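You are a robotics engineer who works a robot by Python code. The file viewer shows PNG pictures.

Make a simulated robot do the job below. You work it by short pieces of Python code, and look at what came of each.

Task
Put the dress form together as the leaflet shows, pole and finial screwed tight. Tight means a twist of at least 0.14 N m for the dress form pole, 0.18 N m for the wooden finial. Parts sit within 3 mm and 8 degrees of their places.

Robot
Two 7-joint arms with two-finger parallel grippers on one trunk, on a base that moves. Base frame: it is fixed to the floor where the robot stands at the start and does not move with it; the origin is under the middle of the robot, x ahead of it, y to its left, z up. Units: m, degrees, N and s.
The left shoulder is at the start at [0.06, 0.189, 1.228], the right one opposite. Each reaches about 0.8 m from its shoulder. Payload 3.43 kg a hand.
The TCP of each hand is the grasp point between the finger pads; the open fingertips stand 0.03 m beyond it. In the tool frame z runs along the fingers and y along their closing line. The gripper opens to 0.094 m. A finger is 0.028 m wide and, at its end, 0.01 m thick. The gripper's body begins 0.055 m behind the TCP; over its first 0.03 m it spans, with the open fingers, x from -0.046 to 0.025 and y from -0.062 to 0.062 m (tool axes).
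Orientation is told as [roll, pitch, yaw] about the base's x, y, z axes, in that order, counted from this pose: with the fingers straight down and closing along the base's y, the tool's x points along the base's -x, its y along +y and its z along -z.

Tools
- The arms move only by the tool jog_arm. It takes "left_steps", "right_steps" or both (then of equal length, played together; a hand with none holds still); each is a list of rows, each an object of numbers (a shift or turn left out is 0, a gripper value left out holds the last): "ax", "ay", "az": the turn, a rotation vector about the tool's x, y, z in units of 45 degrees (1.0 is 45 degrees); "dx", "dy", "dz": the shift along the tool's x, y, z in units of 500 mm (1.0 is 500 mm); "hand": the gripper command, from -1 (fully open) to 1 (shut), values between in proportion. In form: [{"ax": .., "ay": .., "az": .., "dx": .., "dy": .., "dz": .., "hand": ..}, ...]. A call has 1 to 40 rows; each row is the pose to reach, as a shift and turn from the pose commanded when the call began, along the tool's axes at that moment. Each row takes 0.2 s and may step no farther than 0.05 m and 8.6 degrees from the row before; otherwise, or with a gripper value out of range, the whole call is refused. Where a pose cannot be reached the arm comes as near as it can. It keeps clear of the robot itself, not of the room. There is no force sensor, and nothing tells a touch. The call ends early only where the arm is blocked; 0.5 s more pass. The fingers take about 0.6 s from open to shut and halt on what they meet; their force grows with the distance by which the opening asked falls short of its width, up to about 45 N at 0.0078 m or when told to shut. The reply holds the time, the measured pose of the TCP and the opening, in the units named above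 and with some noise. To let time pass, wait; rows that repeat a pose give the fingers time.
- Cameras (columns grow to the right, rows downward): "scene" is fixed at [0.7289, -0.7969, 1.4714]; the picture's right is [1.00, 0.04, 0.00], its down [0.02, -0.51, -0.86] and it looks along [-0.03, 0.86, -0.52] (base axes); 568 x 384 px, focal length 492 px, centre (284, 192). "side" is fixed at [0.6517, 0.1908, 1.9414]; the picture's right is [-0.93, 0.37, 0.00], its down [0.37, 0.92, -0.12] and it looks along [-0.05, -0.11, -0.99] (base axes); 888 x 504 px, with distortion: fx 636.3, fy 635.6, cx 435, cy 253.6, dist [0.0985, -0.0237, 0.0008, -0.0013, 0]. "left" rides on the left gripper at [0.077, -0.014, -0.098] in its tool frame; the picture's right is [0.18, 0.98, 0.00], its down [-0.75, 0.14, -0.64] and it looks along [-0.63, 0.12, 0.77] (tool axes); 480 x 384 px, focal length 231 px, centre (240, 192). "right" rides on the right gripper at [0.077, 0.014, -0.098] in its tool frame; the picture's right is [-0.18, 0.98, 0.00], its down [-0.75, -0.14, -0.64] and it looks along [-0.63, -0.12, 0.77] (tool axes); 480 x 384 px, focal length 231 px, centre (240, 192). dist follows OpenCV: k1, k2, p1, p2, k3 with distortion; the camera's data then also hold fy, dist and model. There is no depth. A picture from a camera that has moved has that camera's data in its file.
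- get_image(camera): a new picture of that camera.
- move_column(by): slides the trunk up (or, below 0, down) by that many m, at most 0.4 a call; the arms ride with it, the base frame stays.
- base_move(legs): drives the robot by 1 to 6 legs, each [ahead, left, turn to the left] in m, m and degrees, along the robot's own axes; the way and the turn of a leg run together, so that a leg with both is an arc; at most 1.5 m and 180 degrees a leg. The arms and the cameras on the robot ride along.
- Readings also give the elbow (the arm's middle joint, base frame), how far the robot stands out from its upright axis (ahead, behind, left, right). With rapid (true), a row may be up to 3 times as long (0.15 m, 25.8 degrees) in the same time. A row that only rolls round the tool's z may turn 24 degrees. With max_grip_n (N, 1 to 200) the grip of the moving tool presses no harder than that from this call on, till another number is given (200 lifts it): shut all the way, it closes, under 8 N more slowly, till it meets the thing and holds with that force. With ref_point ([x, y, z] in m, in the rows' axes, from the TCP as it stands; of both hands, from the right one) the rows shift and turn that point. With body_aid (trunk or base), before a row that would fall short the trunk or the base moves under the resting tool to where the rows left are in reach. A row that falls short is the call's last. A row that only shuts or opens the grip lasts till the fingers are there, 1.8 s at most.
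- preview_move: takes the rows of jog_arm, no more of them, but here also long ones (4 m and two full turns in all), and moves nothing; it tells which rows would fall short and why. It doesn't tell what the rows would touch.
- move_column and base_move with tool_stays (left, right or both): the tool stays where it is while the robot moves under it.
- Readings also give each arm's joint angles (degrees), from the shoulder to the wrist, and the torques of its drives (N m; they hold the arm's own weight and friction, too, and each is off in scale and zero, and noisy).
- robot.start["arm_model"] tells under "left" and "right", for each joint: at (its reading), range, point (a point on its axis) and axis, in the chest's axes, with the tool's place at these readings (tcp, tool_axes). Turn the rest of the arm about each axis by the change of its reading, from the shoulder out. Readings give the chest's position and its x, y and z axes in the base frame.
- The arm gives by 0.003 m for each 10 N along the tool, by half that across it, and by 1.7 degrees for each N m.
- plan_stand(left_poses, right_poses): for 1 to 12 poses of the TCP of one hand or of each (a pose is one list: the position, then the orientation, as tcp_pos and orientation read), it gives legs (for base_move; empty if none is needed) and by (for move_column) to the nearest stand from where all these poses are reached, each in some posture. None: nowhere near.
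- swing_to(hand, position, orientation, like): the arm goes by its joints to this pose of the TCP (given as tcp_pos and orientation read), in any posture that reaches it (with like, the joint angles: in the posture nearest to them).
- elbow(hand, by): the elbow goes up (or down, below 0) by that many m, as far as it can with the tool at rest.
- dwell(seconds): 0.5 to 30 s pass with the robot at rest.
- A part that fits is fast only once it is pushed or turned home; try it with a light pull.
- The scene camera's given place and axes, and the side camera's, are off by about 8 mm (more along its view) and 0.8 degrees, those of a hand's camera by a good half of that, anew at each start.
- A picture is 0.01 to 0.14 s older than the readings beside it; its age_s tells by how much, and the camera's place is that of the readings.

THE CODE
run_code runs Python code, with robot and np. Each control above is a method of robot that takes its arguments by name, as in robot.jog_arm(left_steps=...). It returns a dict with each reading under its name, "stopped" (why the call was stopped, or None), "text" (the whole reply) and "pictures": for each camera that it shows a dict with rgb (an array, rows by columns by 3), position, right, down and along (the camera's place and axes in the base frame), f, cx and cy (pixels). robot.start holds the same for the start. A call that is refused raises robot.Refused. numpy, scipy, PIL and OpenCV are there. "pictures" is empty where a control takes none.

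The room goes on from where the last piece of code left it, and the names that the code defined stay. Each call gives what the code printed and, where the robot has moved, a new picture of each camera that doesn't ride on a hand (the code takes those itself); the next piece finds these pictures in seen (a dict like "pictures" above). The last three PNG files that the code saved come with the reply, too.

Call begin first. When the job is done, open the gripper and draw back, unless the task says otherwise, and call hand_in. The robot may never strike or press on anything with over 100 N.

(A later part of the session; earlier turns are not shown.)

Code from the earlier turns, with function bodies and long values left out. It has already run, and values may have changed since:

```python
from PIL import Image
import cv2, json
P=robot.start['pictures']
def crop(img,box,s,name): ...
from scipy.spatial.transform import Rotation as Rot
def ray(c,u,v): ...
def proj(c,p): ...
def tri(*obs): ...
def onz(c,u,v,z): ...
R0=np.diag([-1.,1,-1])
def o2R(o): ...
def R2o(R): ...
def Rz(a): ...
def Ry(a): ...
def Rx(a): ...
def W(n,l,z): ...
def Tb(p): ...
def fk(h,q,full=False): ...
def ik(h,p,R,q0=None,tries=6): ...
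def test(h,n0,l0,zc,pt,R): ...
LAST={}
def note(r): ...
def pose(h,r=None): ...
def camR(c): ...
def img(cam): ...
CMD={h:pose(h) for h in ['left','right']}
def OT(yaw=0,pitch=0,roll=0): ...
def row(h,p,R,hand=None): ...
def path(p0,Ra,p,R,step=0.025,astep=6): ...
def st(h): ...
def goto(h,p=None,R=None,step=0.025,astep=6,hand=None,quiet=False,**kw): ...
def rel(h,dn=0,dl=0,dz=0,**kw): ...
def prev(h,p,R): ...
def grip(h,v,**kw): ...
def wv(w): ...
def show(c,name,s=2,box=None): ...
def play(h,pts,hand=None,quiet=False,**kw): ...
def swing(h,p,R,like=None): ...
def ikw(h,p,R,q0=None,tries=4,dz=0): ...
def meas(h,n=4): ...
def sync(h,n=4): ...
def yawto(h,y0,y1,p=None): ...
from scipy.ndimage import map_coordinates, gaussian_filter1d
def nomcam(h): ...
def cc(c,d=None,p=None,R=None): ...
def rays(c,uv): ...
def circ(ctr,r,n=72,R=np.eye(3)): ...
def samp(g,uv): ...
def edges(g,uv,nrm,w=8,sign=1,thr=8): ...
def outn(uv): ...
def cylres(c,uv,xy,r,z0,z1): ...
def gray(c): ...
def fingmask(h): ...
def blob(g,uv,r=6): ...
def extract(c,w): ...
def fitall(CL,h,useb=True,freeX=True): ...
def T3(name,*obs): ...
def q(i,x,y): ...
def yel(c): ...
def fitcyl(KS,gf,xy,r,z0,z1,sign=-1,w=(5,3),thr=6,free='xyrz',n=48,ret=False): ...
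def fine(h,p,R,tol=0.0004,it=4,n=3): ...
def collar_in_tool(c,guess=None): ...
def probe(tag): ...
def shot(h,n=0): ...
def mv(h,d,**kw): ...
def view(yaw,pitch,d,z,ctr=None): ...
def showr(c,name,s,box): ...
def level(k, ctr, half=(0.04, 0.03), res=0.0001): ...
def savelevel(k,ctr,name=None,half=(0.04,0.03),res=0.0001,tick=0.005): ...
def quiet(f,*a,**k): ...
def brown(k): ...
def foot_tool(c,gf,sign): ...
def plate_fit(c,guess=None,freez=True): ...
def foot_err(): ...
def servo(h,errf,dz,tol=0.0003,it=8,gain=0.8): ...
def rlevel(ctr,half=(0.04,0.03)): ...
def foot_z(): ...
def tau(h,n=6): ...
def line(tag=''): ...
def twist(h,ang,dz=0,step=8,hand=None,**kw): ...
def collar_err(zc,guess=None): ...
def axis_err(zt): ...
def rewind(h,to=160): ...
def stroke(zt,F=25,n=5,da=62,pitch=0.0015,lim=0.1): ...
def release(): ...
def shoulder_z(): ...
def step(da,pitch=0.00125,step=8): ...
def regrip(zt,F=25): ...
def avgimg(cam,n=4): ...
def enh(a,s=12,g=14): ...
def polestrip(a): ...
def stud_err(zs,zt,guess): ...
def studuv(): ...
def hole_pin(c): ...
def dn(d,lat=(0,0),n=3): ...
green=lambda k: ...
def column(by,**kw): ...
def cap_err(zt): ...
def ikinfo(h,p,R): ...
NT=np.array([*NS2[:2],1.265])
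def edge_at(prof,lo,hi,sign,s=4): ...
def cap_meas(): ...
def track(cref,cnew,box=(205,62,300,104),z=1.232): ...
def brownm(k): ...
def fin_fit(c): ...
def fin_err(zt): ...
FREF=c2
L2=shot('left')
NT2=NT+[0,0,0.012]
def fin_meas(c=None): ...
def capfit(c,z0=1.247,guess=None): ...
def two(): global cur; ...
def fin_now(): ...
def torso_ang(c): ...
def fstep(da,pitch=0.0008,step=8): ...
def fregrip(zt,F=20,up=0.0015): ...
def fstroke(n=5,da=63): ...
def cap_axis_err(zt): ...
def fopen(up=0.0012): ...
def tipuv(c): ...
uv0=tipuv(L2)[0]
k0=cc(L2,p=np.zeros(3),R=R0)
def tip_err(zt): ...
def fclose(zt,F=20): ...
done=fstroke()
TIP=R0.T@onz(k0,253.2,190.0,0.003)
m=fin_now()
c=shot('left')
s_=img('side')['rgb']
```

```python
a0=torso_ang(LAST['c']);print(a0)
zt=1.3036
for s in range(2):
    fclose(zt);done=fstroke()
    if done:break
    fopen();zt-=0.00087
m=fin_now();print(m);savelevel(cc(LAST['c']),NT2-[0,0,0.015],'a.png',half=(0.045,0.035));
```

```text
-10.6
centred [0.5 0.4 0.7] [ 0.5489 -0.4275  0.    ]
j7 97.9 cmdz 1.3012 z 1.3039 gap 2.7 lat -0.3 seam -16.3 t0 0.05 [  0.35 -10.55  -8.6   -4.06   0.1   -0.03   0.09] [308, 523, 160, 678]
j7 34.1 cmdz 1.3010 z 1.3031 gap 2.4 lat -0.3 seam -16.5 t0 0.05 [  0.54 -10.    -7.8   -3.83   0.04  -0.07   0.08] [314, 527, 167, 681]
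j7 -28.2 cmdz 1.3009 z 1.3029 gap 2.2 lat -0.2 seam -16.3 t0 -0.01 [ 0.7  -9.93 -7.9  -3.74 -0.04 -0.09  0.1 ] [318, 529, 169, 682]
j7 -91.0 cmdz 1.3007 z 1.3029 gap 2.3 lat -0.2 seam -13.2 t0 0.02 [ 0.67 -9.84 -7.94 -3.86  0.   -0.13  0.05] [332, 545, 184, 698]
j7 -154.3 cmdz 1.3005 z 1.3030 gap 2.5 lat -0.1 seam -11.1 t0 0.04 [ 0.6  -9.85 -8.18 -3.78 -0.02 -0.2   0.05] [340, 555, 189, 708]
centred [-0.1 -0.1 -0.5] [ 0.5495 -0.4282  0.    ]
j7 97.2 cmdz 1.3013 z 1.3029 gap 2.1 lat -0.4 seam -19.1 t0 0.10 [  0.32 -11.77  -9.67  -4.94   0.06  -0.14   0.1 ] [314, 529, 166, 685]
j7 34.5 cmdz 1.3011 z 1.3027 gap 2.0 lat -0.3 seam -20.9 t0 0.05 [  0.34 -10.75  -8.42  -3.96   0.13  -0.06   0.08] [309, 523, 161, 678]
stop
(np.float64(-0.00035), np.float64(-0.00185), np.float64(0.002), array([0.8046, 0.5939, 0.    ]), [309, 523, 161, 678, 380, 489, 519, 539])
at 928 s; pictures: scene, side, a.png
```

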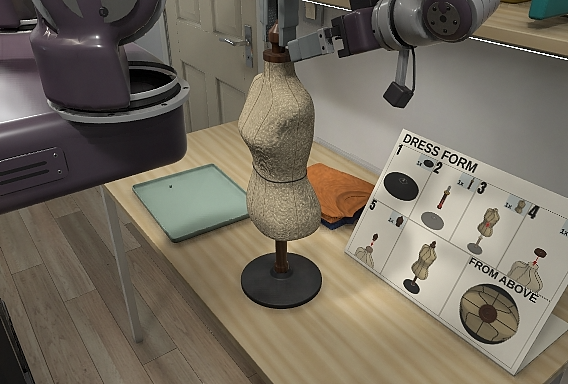

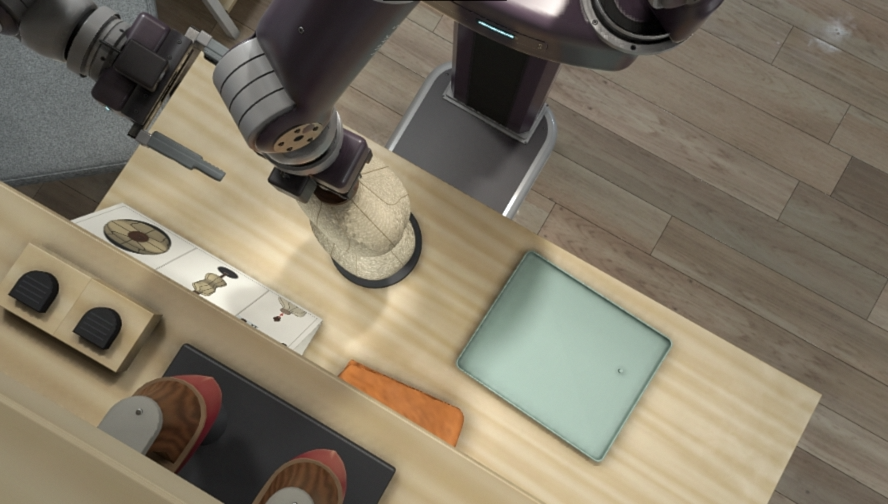

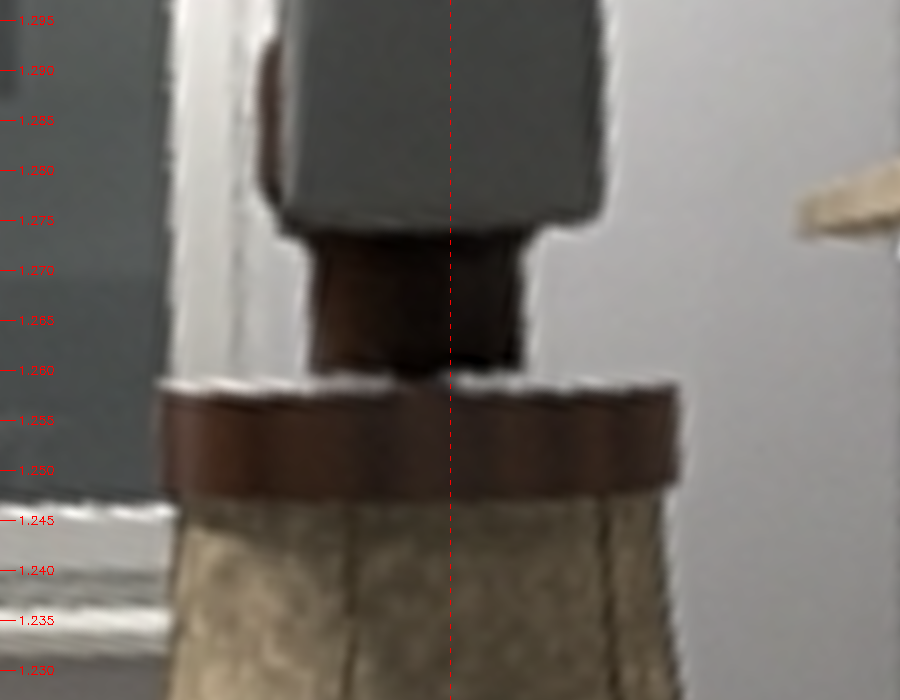

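```python
def torso_ang(c):
    m=fin_meas(c);ctr=(m[4][2]+m[4][3])/2-150
    k=cc(c);im,rt=level(k,NT-[0,0,0.03],(0.03,0.01));g=im.astype(float).mean(2)[20:120].mean(0)
    g=gaussian_filter1d(g,4)-gaussian_filter1d(g,20);i=110+np.argmin(g[110:400]);return round(float(np.degrees(np.arcsin((i-ctr)/250))),1)
def fstroke(da=40):
    prev=torso_ang(LAST['c'])
    while LAST['r']['left_joint angles'][6]-da>-163:
        t0,t1,a=fstep(da,0.001)
        if abs(a-prev)>6 or t1<-0.04:print('stop');return True
        prev=a
    return False
TIP=TIP+[-0.0008,0,0]
done=fstroke(38)
if not done:
    fopen();zt=1.3019;fclose(zt);done=fstroke(39)
m=fin_now();print(m);savelevel(cc(LAST['c']),NT2-[0,0,0.015],'a.png',half=(0.045,0.035));
```

```text
j7 -4.1 cmdz 1.3010 z 1.3015 gap 1.8 lat -0.4 seam -15.7 t0 0.04 [  0.66 -10.66  -8.84  -3.98   0.02  -0.03   0.14] [313, 526, 166, 681]
j7 -41.5 cmdz 1.3009 z 1.3019 gap 1.7 lat -0.3 seam -16.9 t0 -0.07 [  0.64 -11.66  -9.84  -5.07   0.02  -0.04   0.1 ] [311, 523, 164, 677]
j7 -80.1 cmdz 1.3008 z 1.3032 gap 2.0 lat -0.3 seam -19.4 t0 0.14 [  0.75 -11.89  -9.79  -4.79  -0.01  -0.14   0.1 ] [327, 540, 180, 694]
j7 -118.0 cmdz 1.3007 z 1.3030 gap 2.2 lat -0.2 seam -19.4 t0 0.09 [  0.67 -10.86  -8.59  -4.09  -0.08  -0.08   0.12] [330, 543, 181, 697]
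j7 -156.1 cmdz 1.3006 z 1.3029 gap 12.9 lat 0.9 seam -19.6 t0 0.05 [  0.53 -10.65  -8.69  -4.12   0.02  -0.1    0.09] [317, 581, 182, 698]
centred [ 0.4 -0.  -0.1] [ 0.5499 -0.429   0.    ]
j7 120.7 cmdz 1.3004 z 1.3014 gap 21.1 lat 0.9 seam -20.0 t0 0.06 [  0.52 -10.63  -8.71  -4.09   0.07  -0.05   0.09] [280, 606, 175, 692]
j7 81.8 cmdz 1.3002 z 1.3018 gap 12.9 lat -0.1 seam -20.1 t0 0.01 [  0.42 -10.02  -7.9   -3.87   0.08  -0.19   0.03] [311, 557, 176, 694]
j7 42.8 cmdz 1.3001 z 1.3017 gap 13.0 lat -0.4 seam -20.5 t0 0.05 [ 0.29 -9.8  -7.86 -3.78  0.09 -0.17  0.08] [304, 557, 176, 693]
j7 4.5 cmdz 1.3000 z 1.3008 gap 2.3 lat -0.2 seam -20.6 t0 -0.07 [ 0.11 -9.75 -7.76 -3.71  0.09 -0.09  0.05] [318, 532, 168, 686]
j7 -34.9 cmdz 1.2999 z 1.3012 gap 13.1 lat 1.2 seam -43.5 t0 0.00 [  0.41 -10.75  -8.48  -3.9    0.06  -0.01   0.1 ] [336, 553, 176, 688]
stop
(np.float64(-0.00055), np.float64(-0.00165), np.float64(0.0129), array([0.8046, 0.5939, 0.    ]), [299, 554, 176, 688, 435, 451, 412, 541])
at 966 s; pictures: scene, side, a.png
```

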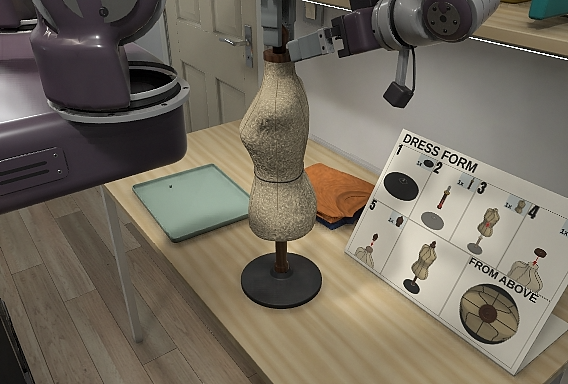

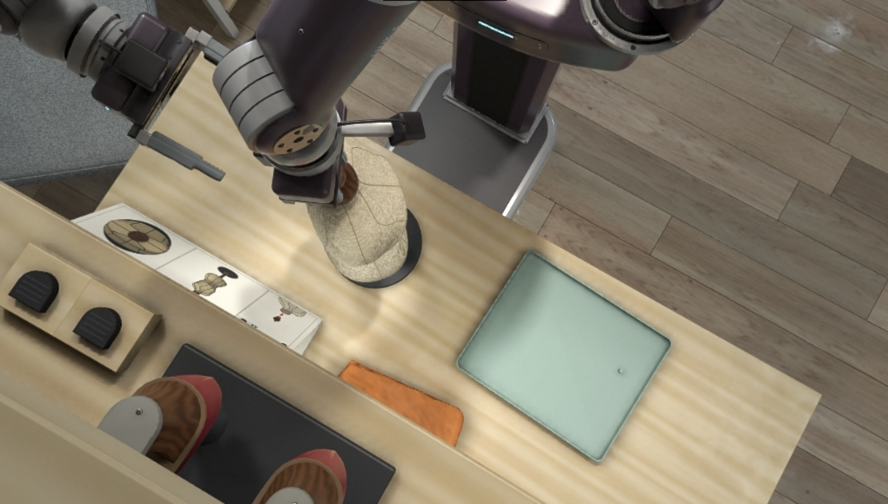

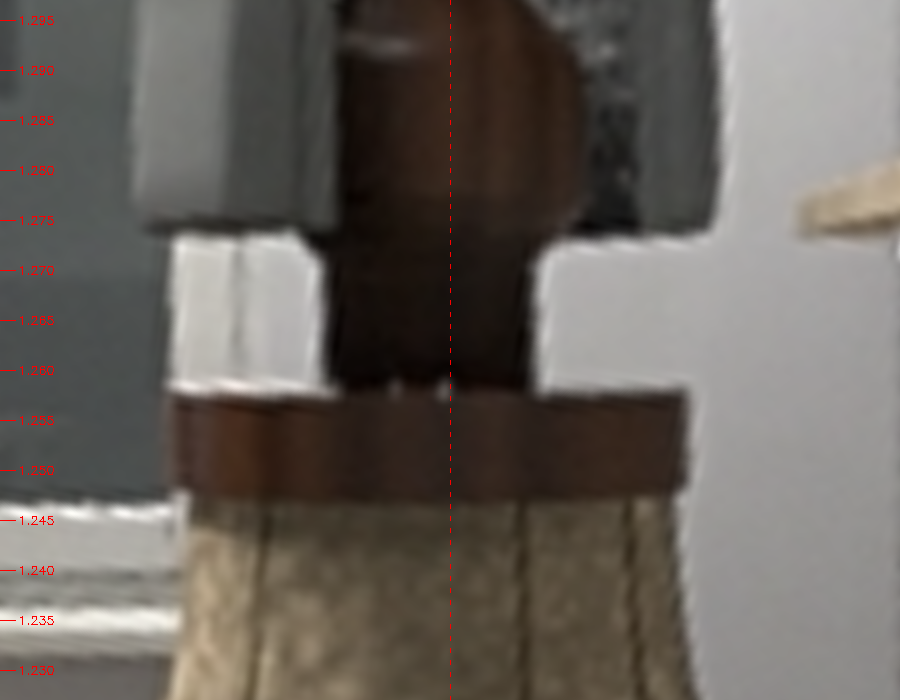

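```python
mv('left',[0,0,0.0018]);print(tau('left',4))
twist('left',20,step=4);m=fin_now();print(torso_ang(LAST['c']))
twist('left',20,step=4);m=fin_now();print(torso_ang(LAST['c']))
savelevel(cc(LAST['c']),NT2-[0,0,0.015],'a.png',half=(0.045,0.035));st('left')
```

```text
[  0.56   -13.2125 -10.8175  -5.8475   0.035   -0.095    0.0825]
-26.2
-0.1
left t 971.8 T [ 0.5509 -0.4296  1.3026] err mm [-0.5 -0.2  0.9] rot [ 0.2 -0.1  0.1] w 0.0307 q [-30.4, 11.3, 26.4, 97.3, -0.3, 44.8, 5.4] tau [0.77, -12.76, -10.58, -5.73, 0.08, -0.12, 0.11]
at 972 s; pictures: scene, side, a.png
```

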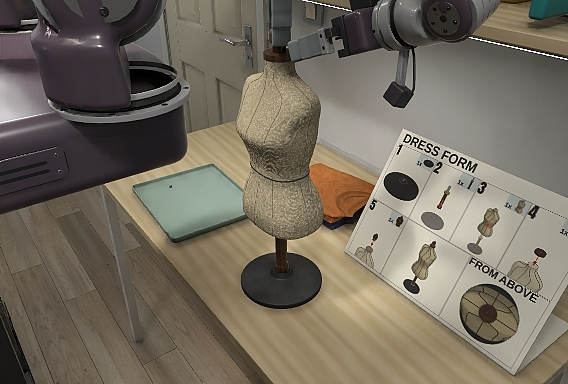

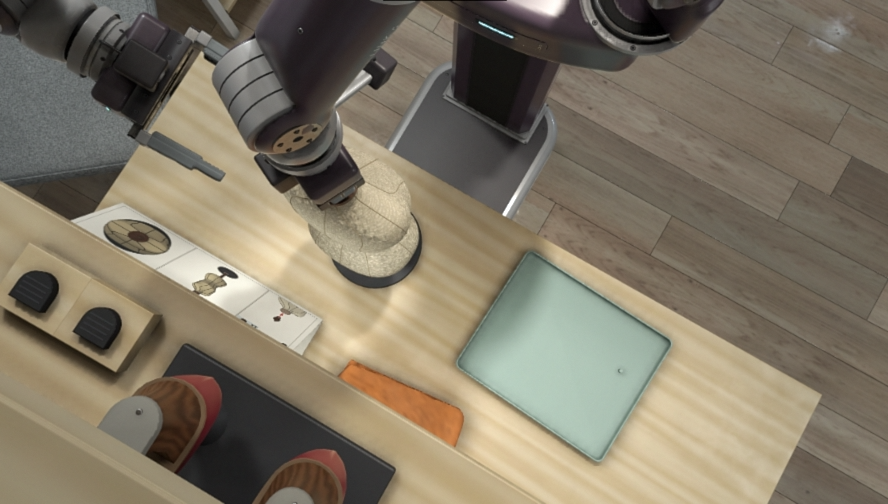

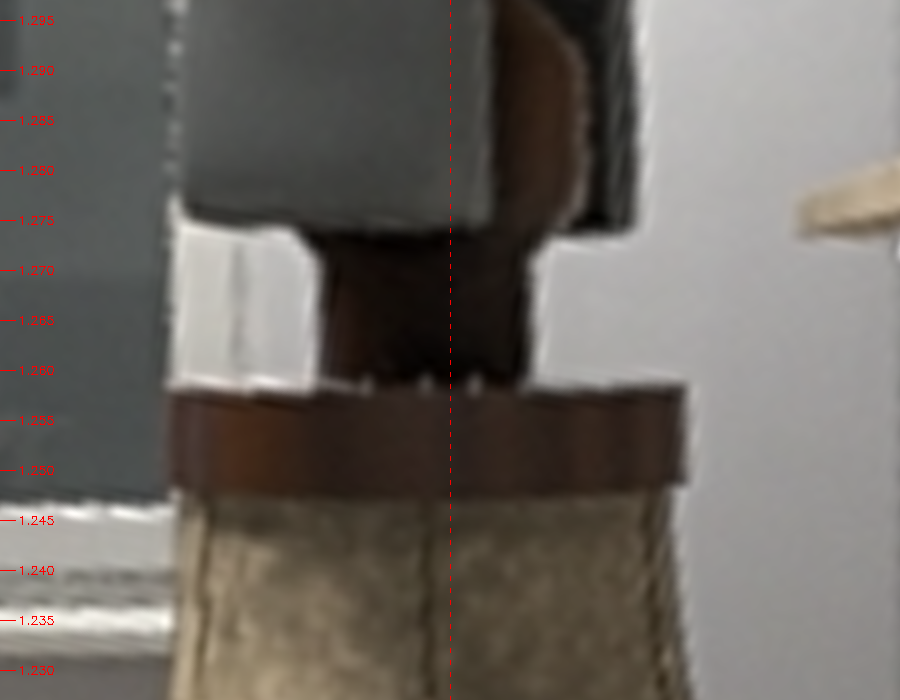

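```python
mv('left',[0,0,-0.001]);grip('left',wv(0.052),quiet=True)
AX=W(0.5522,-0.4297,0)
goto('right',*view(88,75,0.19,1.29,AX))
goto('right',*view(88,90,0.17,1.13,AX));WA=shot('right')
goto('right',*view(88,90,0.125,1.053,AX));WB=shot('right')
savelevel(cc(WA),AX+[0,0,1.06],'a.png',half=(0.08,0.04),res=0.00015)
showr(WB,'b.png',4,(100,0,380,230))
```

```text
right t 974.7 T [ 0.5447 -0.6214  1.2913] err mm [-0.9 -1.8  1.3] rot [ 0.1 -0.2  0.1] w 0.0943 q [32.6, 32.9, 30.7, 96.9, -123.4, -85.6, 16.5] tau [0.06, -11.53, -7.71, -2.07, 0.28, -1.15, -0.01]
right t 976.6 T [ 0.5461 -0.602   1.1279] err mm [-0.2 -2.4 -2.1] rot [-0.1 -0.2  0. ] w 0.0943 q [31.2, 71.4, 31.9, 70.3, -119.0, -92.9, 5.2] tau [0.22, -13.03, -5.88, -0.15, 0.19, -1.27, -0.04]
right t 978.3 T [ 0.5467 -0.5553  1.0525] err mm [-1.1 -0.6 -0.5] rot [ 0.1 -0.2 -0.1] w 0.0943 q [24.3, 87.1, 29.7, 58.8, -112.0, -91.7, 3.7] tau [0.42, -13.83, -5.09, -0.25, 0.07, -1.15, -0.07]
at 979 s; pictures: scene, side, a.png, b.png
```

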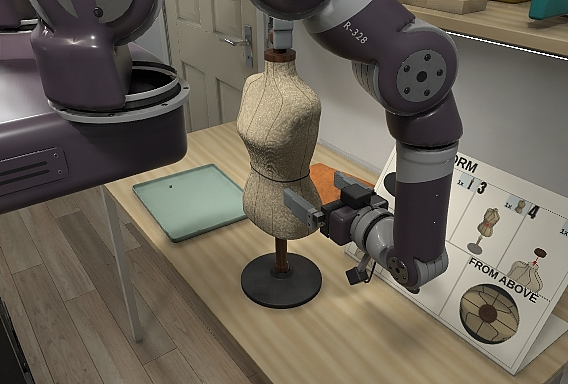

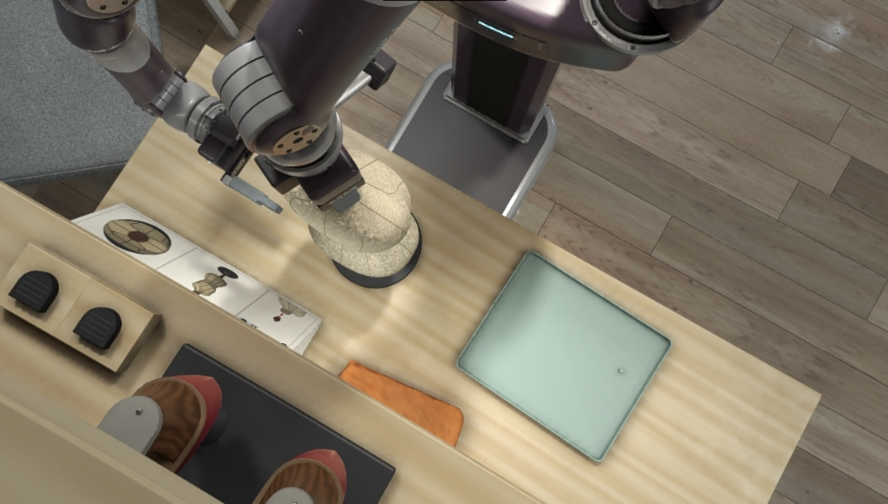

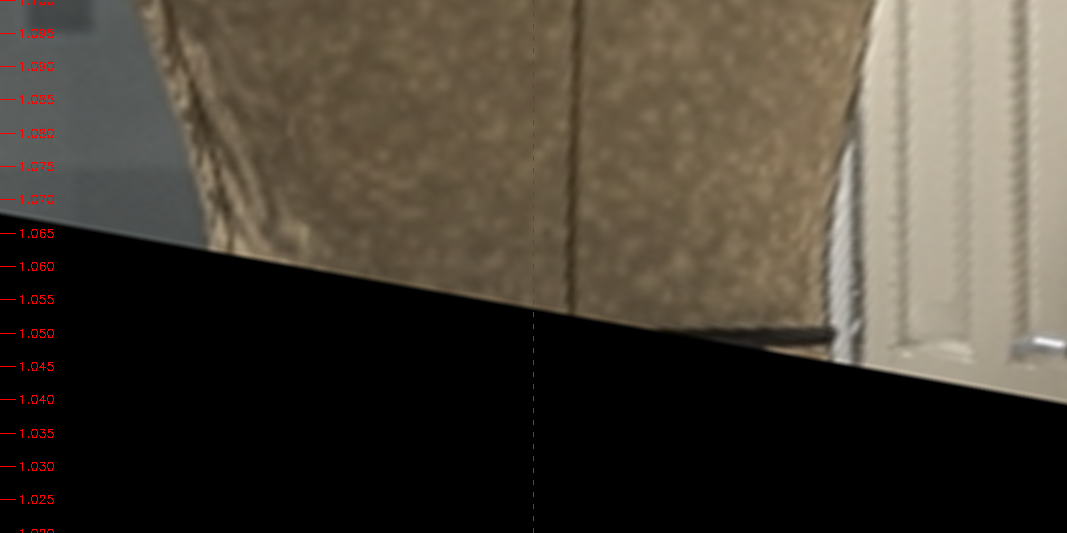

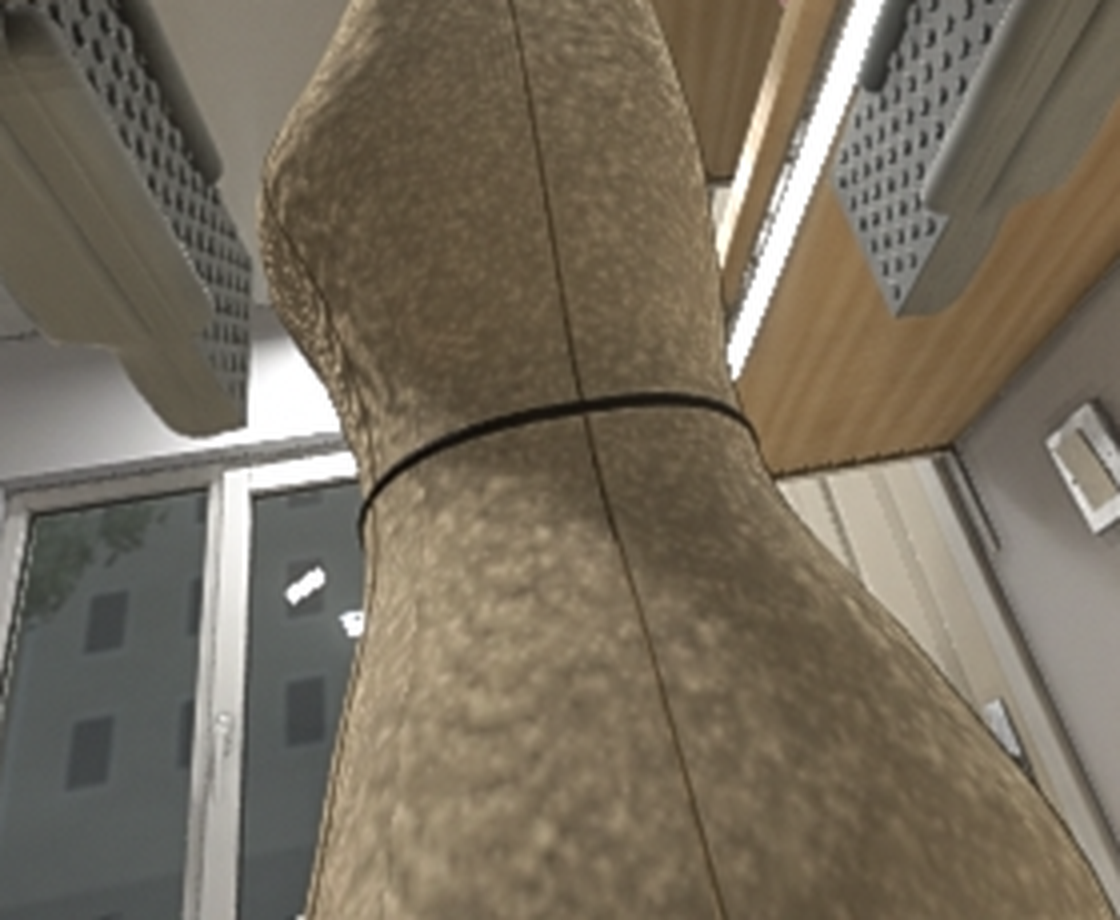

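```python
k=cc(WB)
for x,y in [(361,525),(368,500),(400,467),(450,440),(500,423),(583,407),(650,399),(700,402),(735,413),(752,430),(759,446)]:
    p=onz(k,380-x/4,230-y/4,1.0497);print(np.round((Tb(p)-Tb(AX))[:2]*1000,1),'tool y,z',np.round((WB['R'].T@(p-WB['p']))[1:]*1000,1))
savelevel(k,AX+[0,0,1.05],'a.png',half=(0.08,0.04),res=0.00015);
```

```text
[-46.8 -21.7] tool y,z [ 43.9 102.7]
[-43.8 -34.7] tool y,z [40.4 89.8]
[-36.2 -48.5] tool y,z [32.2 76.4]
[-26.3 -57.1] tool y,z [22.  68.2]
[-17.1 -61.1] tool y,z [12.6 64.6]
[ -2.  -62.6] tool y,z [-2.6 63.8]
[ 10.7 -61.7] tool y,z [-15.2  65.2]
[ 20.9 -57. ] tool y,z [-25.2  70.3]
[ 29.3 -49.3] tool y,z [-33.3  78.4]
[ 34.9 -39.3] tool y,z [-38.4  88.6]
[ 38.4 -29.8] tool y,z [-41.5  98.2]
at 979 s; pictures: a.png
```

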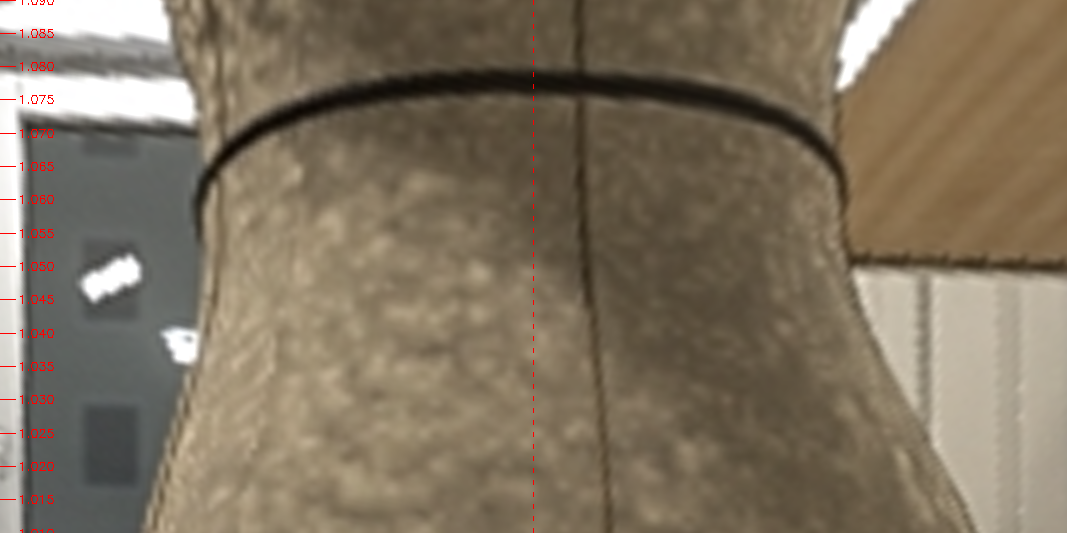

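```python
Lb=shot('left')
fw=CMD['right'][1][:,2]
goto('right',CMD['right'][0]+0.045*fw+CMD['right'][1][:,1]*0.0005,step=0.008)
WC=shot('right')
goto('right',CMD['right'][0]+0.020*fw,step=0.005)
WD=shot('right');La=shot('left')
showr(WD,'b.png',4,(100,0,380,230))
print(track(Lb,La,box=(215,62,290,100)))
Image.fromarray(np.hstack([c['rgb'][60:220,170:330] for c in (Lb,La)])).resize((320*5,800),Image.LANCZOS).save('c.png')
```

```text
right t 980.8 T [ 0.5496 -0.5106  1.0527] err mm [ 0.7 -0.9 -0.3] rot [ 0.  -0.3 -0.3] w 0.0943 q [17.2, 85.9, 31.5, 60.7, -104.9, -90.5, 1.5] tau [0.28, -13.16, -4.9, -0.32, 0.04, -1.18, -0.08]
right t 982.3 T [ 0.5481 -0.4902  1.0533] err mm [-1.5 -0.5  0.3] rot [-0.  -0.2 -0.3] w 0.0943 q [13.6, 85.2, 32.4, 61.7, -101.2, -90.1, 0.4] tau [0.38, -13.21, -5.12, -0.77, 0.04, -1.23, -0.09]
(array([-0.0001,  0.0002,  0.    ]), np.float32(0.9524505))
at 983 s; pictures: scene, side, b.png, c.png
```

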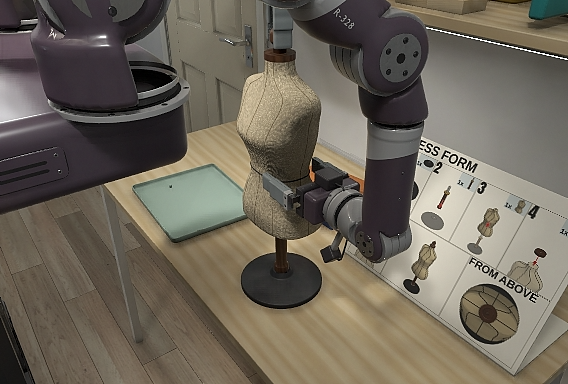

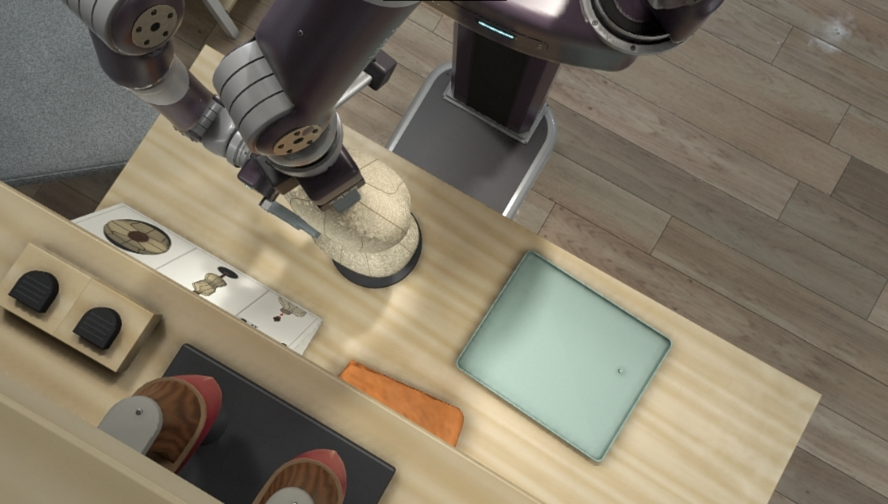

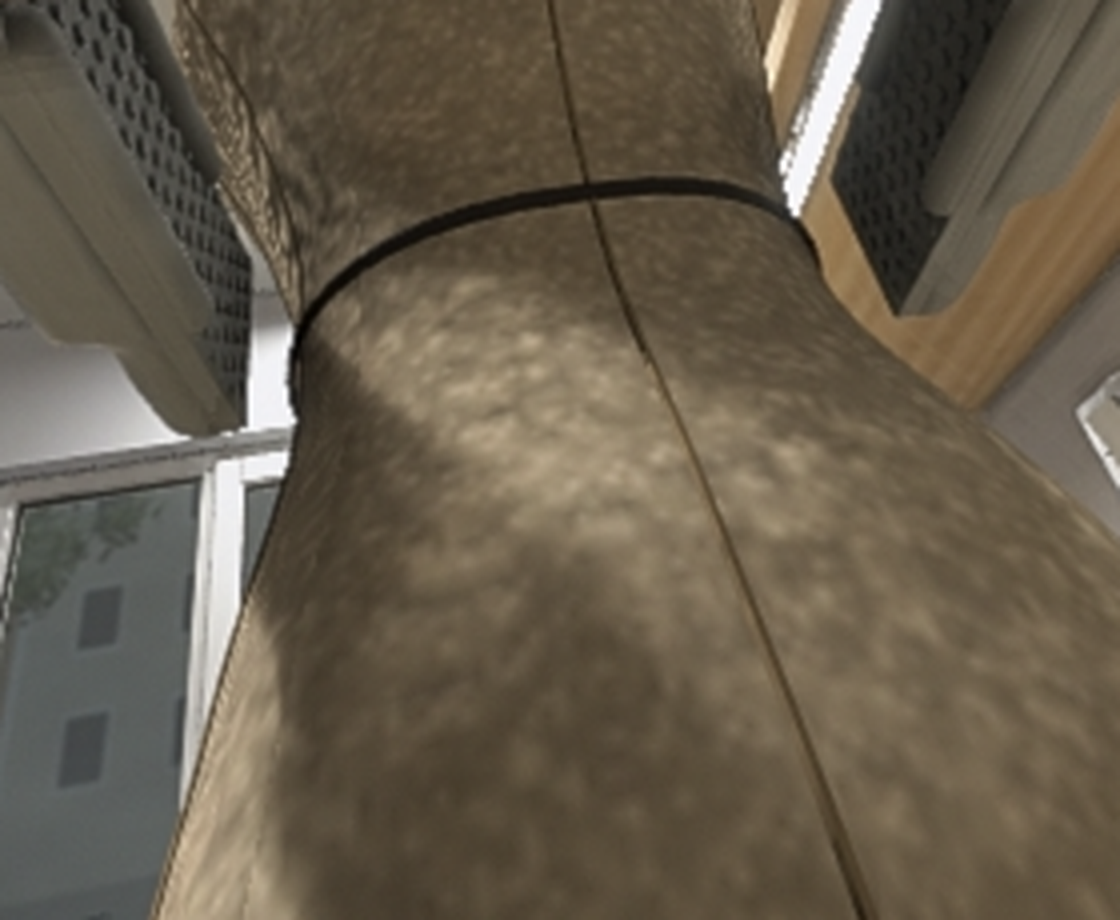

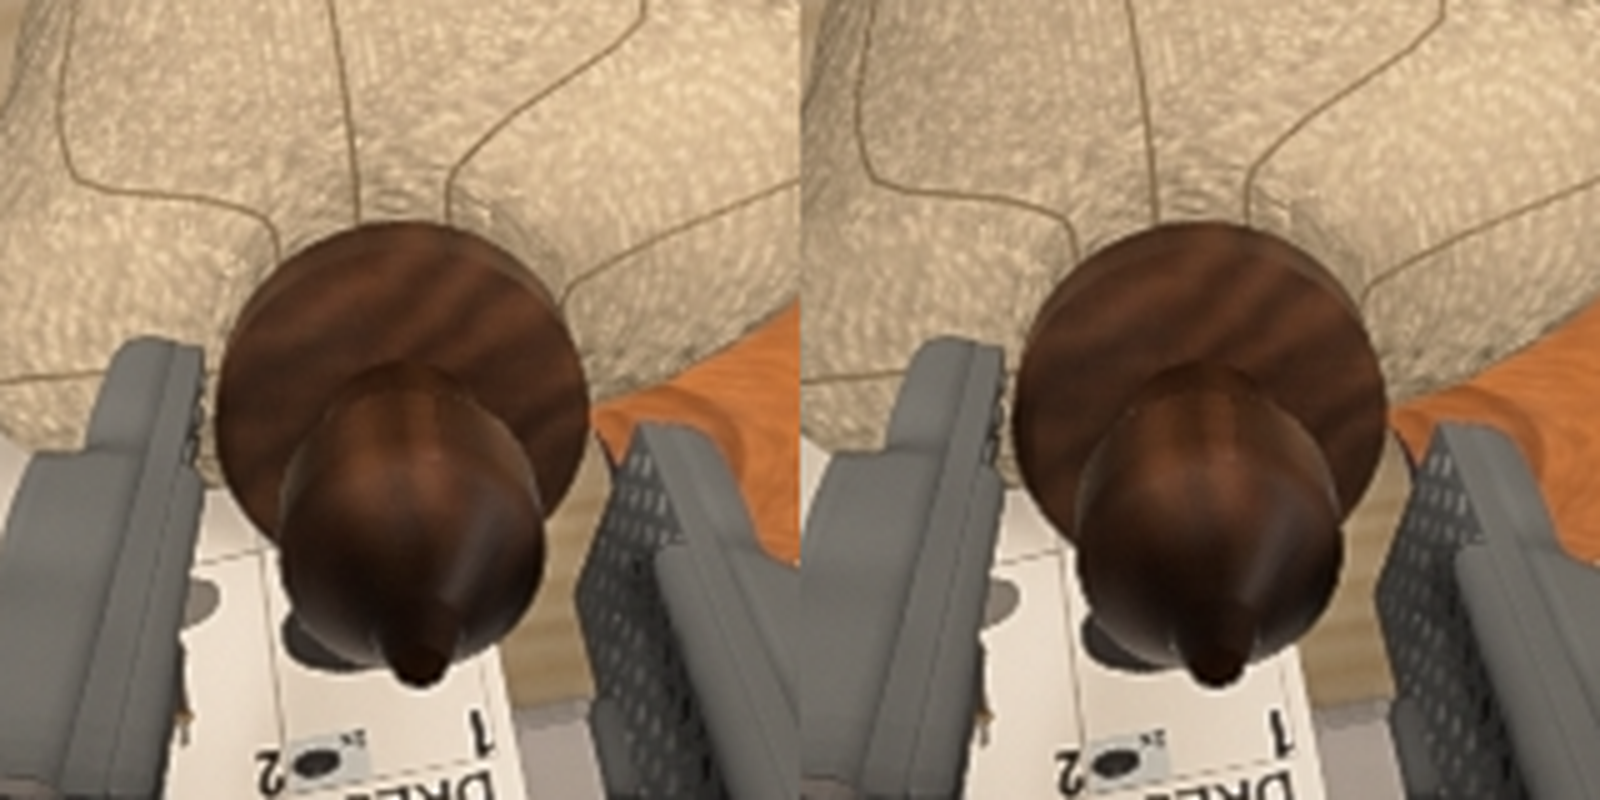

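```python
goto('right',CMD['right'][0]+0.004*fw,step=0.004);TR0=tau('right',4);print(TR0)
grip('right',1,max_grip_n=6);robot.dwell(seconds=1);L3=shot('left');print(Tb(track(La,L3,box=(215,62,290,100))[0])*1000,LAST['r']['right_grip_width'])
grip('right',1,max_grip_n=18);robot.dwell(seconds=1);L4=shot('left');print(Tb(track(La,L4,box=(215,62,290,100))[0])*1000,LAST['r']['right_grip_width'])
TR1=tau('right',4);print(TR1)
WE=shot('right');showr(WE,'b.png',4,(100,0,380,230))
Image.fromarray(np.hstack([c['rgb'][60:220,170:330] for c in (La,L4)])).resize((320*5,800),Image.LANCZOS).save('c.png')
```

```text
right t 984.0 T [ 0.5501 -0.4866  1.0508] err mm [ 0.4 -0.9 -2.2] rot [ 0.  -0.2 -0.2] w 0.0943 q [13.0, 85.4, 32.4, 61.6, -100.6, -90.1, 0.3] tau [-0.65, -13.04, -4.69, -0.26, 0.12, -1.14, -0.05]
[  0.05   -13.0775  -5.22    -0.475    0.035   -1.205   -0.0375]
right t 987.2 T [ 0.5487 -0.4867  1.0524] err mm [-1.  -1.1 -0.6] rot [ 0.2 -0.3 -0.4] w 0.0884 q [13.0, 85.5, 32.4, 61.5, -100.6, -90.3, 0.1] tau [-0.22, -13.12, -4.65, -0.15, -0.03, -1.27, 0.04]
[-1.3195 -0.2514  0.    ] 0.0884
right t 989.2 T [ 0.5488 -0.487   1.0523] err mm [-1.  -1.4 -0.7] rot [ 0.1 -0.3 -0.3] w 0.0879 q [13.0, 85.4, 32.4, 61.5, -100.7, -90.2, 0.2] tau [-0.15, -12.07, -4.71, -0.73, 0.09, -0.58, 0.08]
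[-1.8799  0.4669  0.    ] 0.0879
[ -0.1575 -12.1     -4.6875  -0.4425   0.0475  -0.515    0.0875]
at 993 s; pictures: scene, side, b.png, c.png
```

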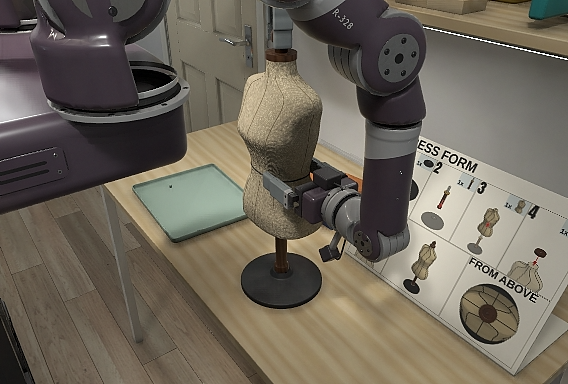

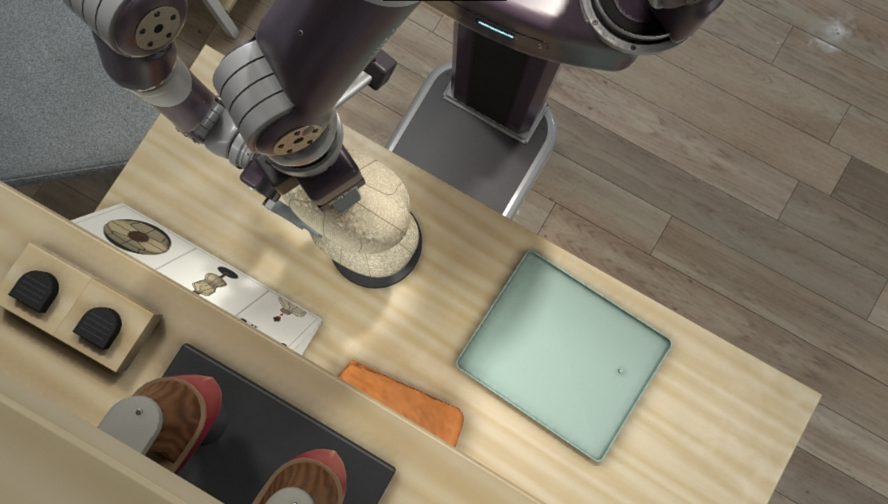

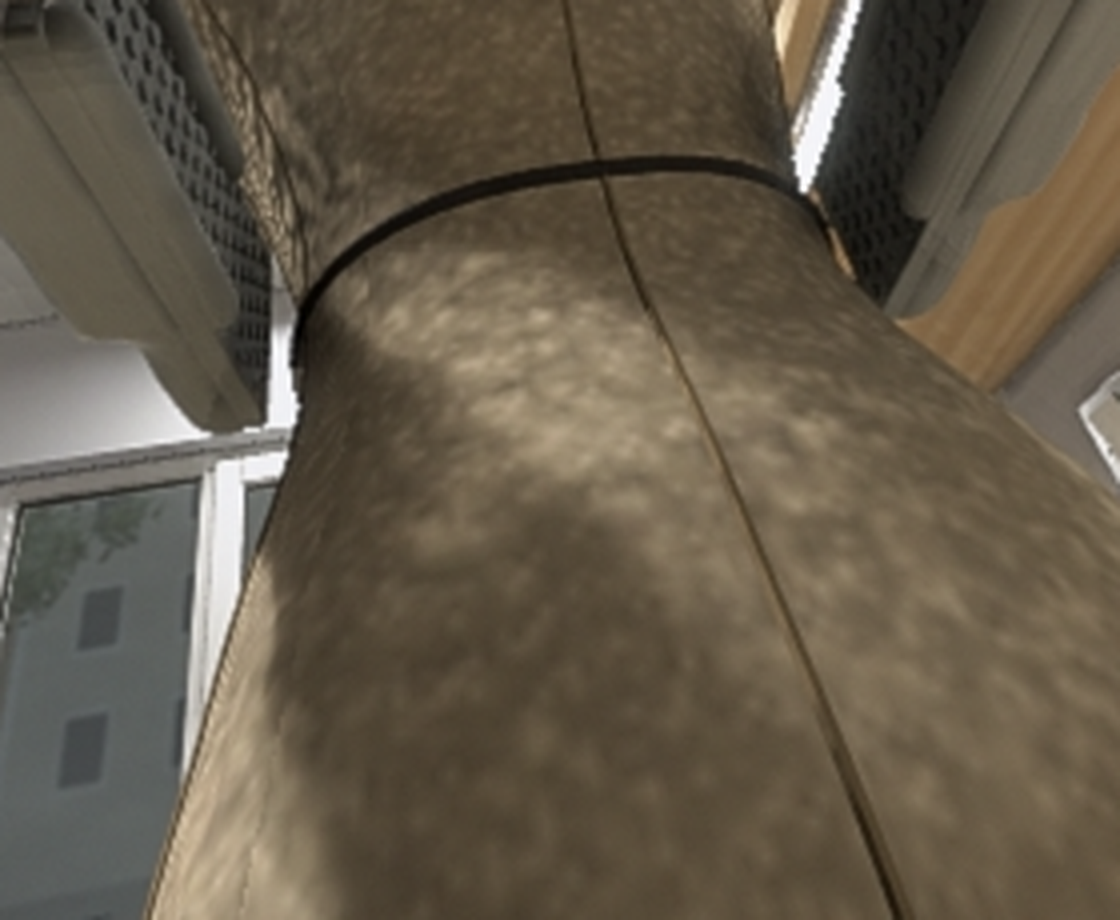

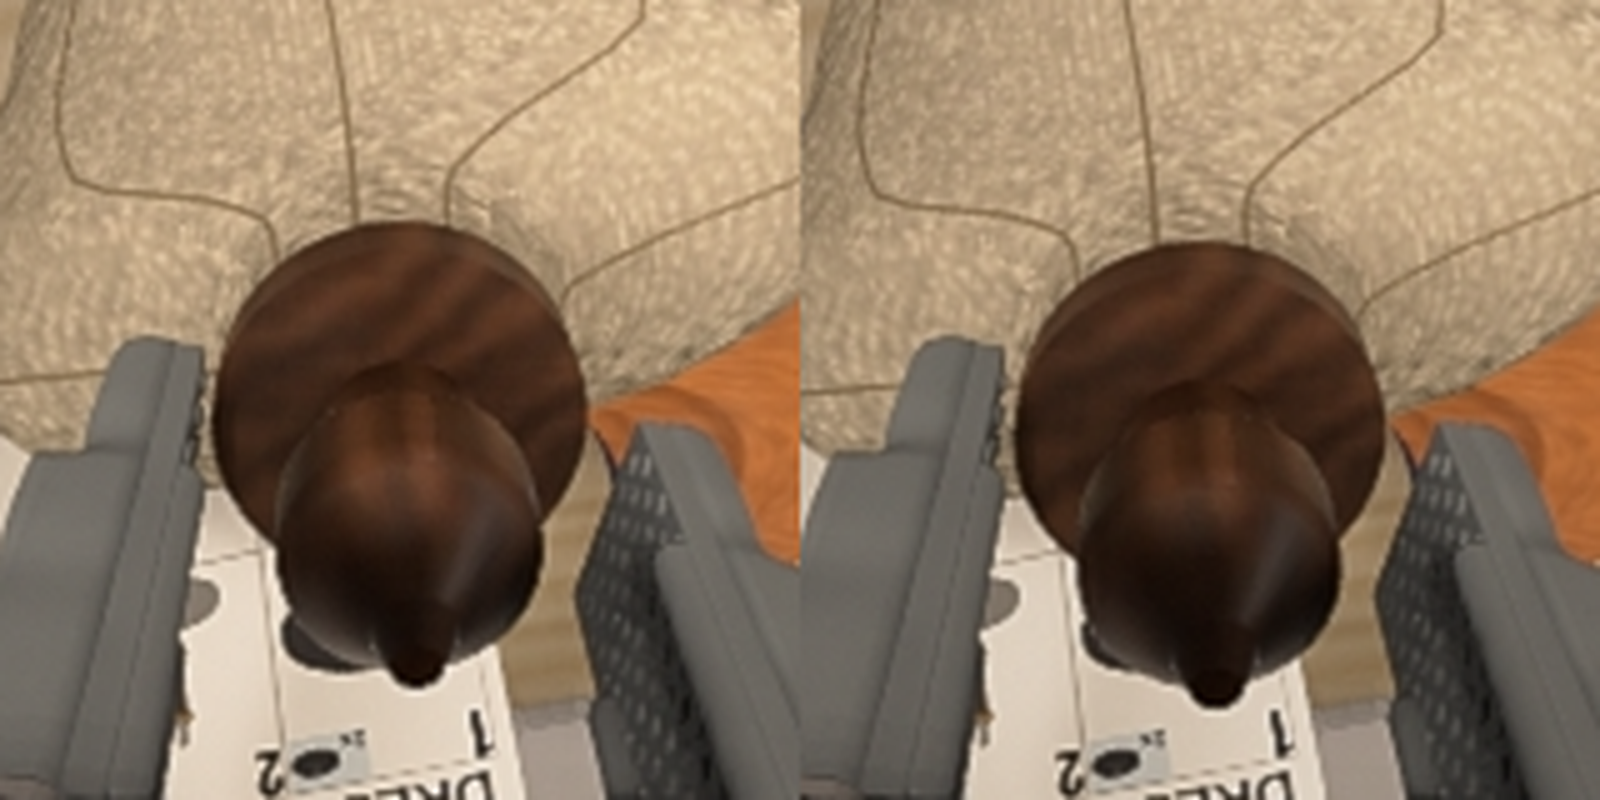

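```python
rewind('left');TIP=R0.T@onz(k0,253.2,190.0,0.003)
e,c=servo('left',lambda:tip_err(1.301),0,0.0005,6,0.7)
show(c,'c.png',5,(160,60,340,220));print(tipuv(c))
Z7=tau('left',8);print(Z7)
```

```text
[-3.47 -0.42  0.93] [ -0.06   0.18 167.33]
[-0.97  0.93 -0.19] [ -0.01   0.2  167.25]
[0.09 0.1  0.84] [ -0.06   0.21 167.3 ]
[ 0.38 -0.15 -0.09] [  0.     0.21 167.3 ]
(array([253.431 , 190.6707]), np.float32(0.80774486))
[  0.5413 -11.9075  -9.6275  -4.9575   0.025   -0.2188   0.0813]
at 1003 s; pictures: scene, side, c.png
```

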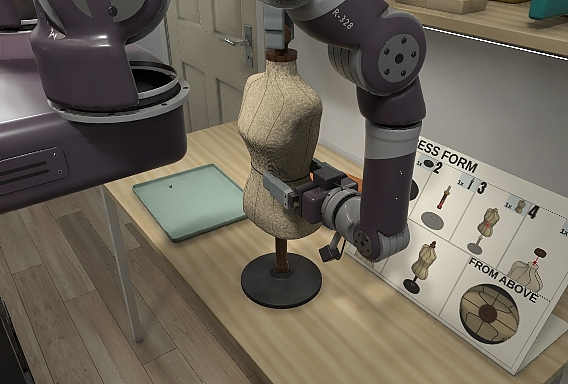

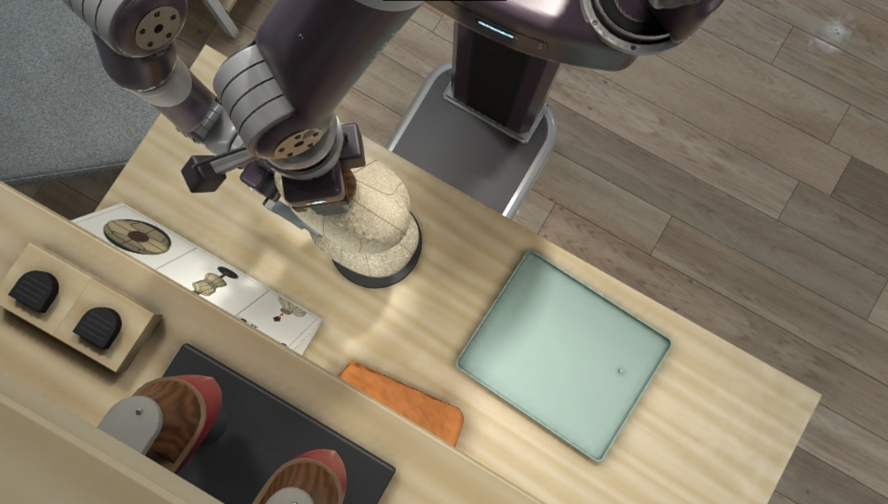

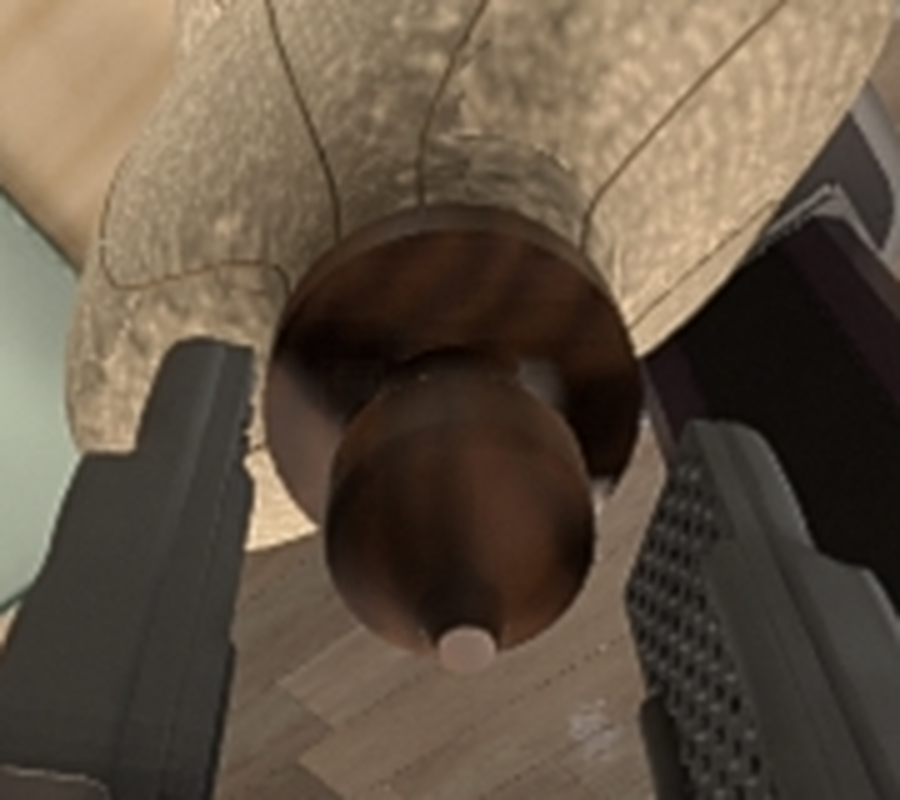

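```python
grip('left',wv(0.038),quiet=True);grip('left',1,max_grip_n=25,quiet=True)
print(tau('left',4));G0=shot('left');W0=img('right')
def seamx(c):
    g=c['rgb'].astype(float).mean(2)[150:165,200:260].mean(0);g=gaussian_filter1d(g,1)-gaussian_filter1d(g,5);i=np.argmin(g[3:-3])+3
    return round(200+i+0.5*(g[i-1]-g[i+1])/(g[i-1]-2*g[i]+g[i+1]),2)
print(seamx(W0))
for i in range(12):
    r=twist('left',-6,step=3);ta=r['left_joint torques'][6];t=tau('left',4)
    p,R=pose('left');lag=np.degrees(Rot.from_matrix(R@CMD['left'][1].T).as_rotvec())[2]
    print('j7',LAST['r']['left_joint angles'][6],'lag %.1f first %.2f rest %.2f'%(lag,Z7[6]-ta,Z7[6]-t[6]),np.round(t,2),'seam',seamx(img('right')),LAST['r']['right_grip_width'])
    if Z7[6]-t[6]>0.33:break
G1=shot('left')
Image.fromarray(np.hstack([c['rgb'][60:220,170:330] for c in (G0,G1)])).resize((320*5,800),Image.LANCZOS).save('c.png')
```

```text
[  0.33   -12.11    -9.72    -5.0275   0.0525  -0.0625   0.045 ]
220.39
j7 153.7 lag 0.1 first 0.19 rest 0.14 [  0.47 -12.21  -9.94  -4.84   0.01  -0.07  -0.06] seam 220.58 0.0878
j7 147.8 lag 0.1 first 0.26 rest 0.17 [  0.27 -12.15  -9.78  -5.    -0.01  -0.03  -0.09] seam 220.6 0.0878
j7 141.6 lag -0.1 first 0.26 rest 0.15 [  0.18 -11.98  -9.54  -4.66  -0.     0.06  -0.07] seam 220.63 0.0878
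j7 135.9 lag 0.2 first 0.26 rest 0.16 [ -0.01 -12.05  -9.75  -4.69   0.01   0.09  -0.08] seam 220.56 0.0878
j7 129.9 lag 0.1 first 0.25 rest 0.19 [  0.34 -12.14  -9.72  -4.83   0.01   0.05  -0.11] seam 220.72 0.0878
j7 124.1 lag 0.3 first 0.33 rest 0.21 [  0.18 -12.05  -9.46  -4.58   0.05   0.12  -0.13] seam 220.73 0.0878
j7 118.1 lag 0.3 first 0.29 rest 0.20 [  0.02 -12.14  -9.66  -4.84   0.     0.    -0.12] seam 220.79 0.0878
j7 111.3 lag 0.1 first 0.34 rest 0.20 [  0.01 -12.    -9.48  -4.73   0.12   0.08  -0.12] seam 220.76 0.0881
j7 105.7 lag 0.2 first 0.35 rest 0.20 [ -0.27 -12.02  -9.39  -4.45   0.18   0.14  -0.12] seam 220.87 0.0881
j7 99.8 lag 0.0 first 0.41 rest 0.21 [ -0.18 -12.24  -9.66  -4.57   0.12   0.01  -0.13] seam 220.93 0.0881
j7 93.8 lag 0.3 first 0.42 rest 0.28 [ -0.11 -12.33  -9.56  -4.29   0.06   0.2   -0.2 ] seam 220.82 0.0881
j7 87.8 lag 0.1 first 0.39 rest 0.23 [ -0.22 -12.07  -9.5   -4.61   0.06   0.06  -0.15] seam 220.9 0.0881
at 1041 s; pictures: scene, side, c.png
```

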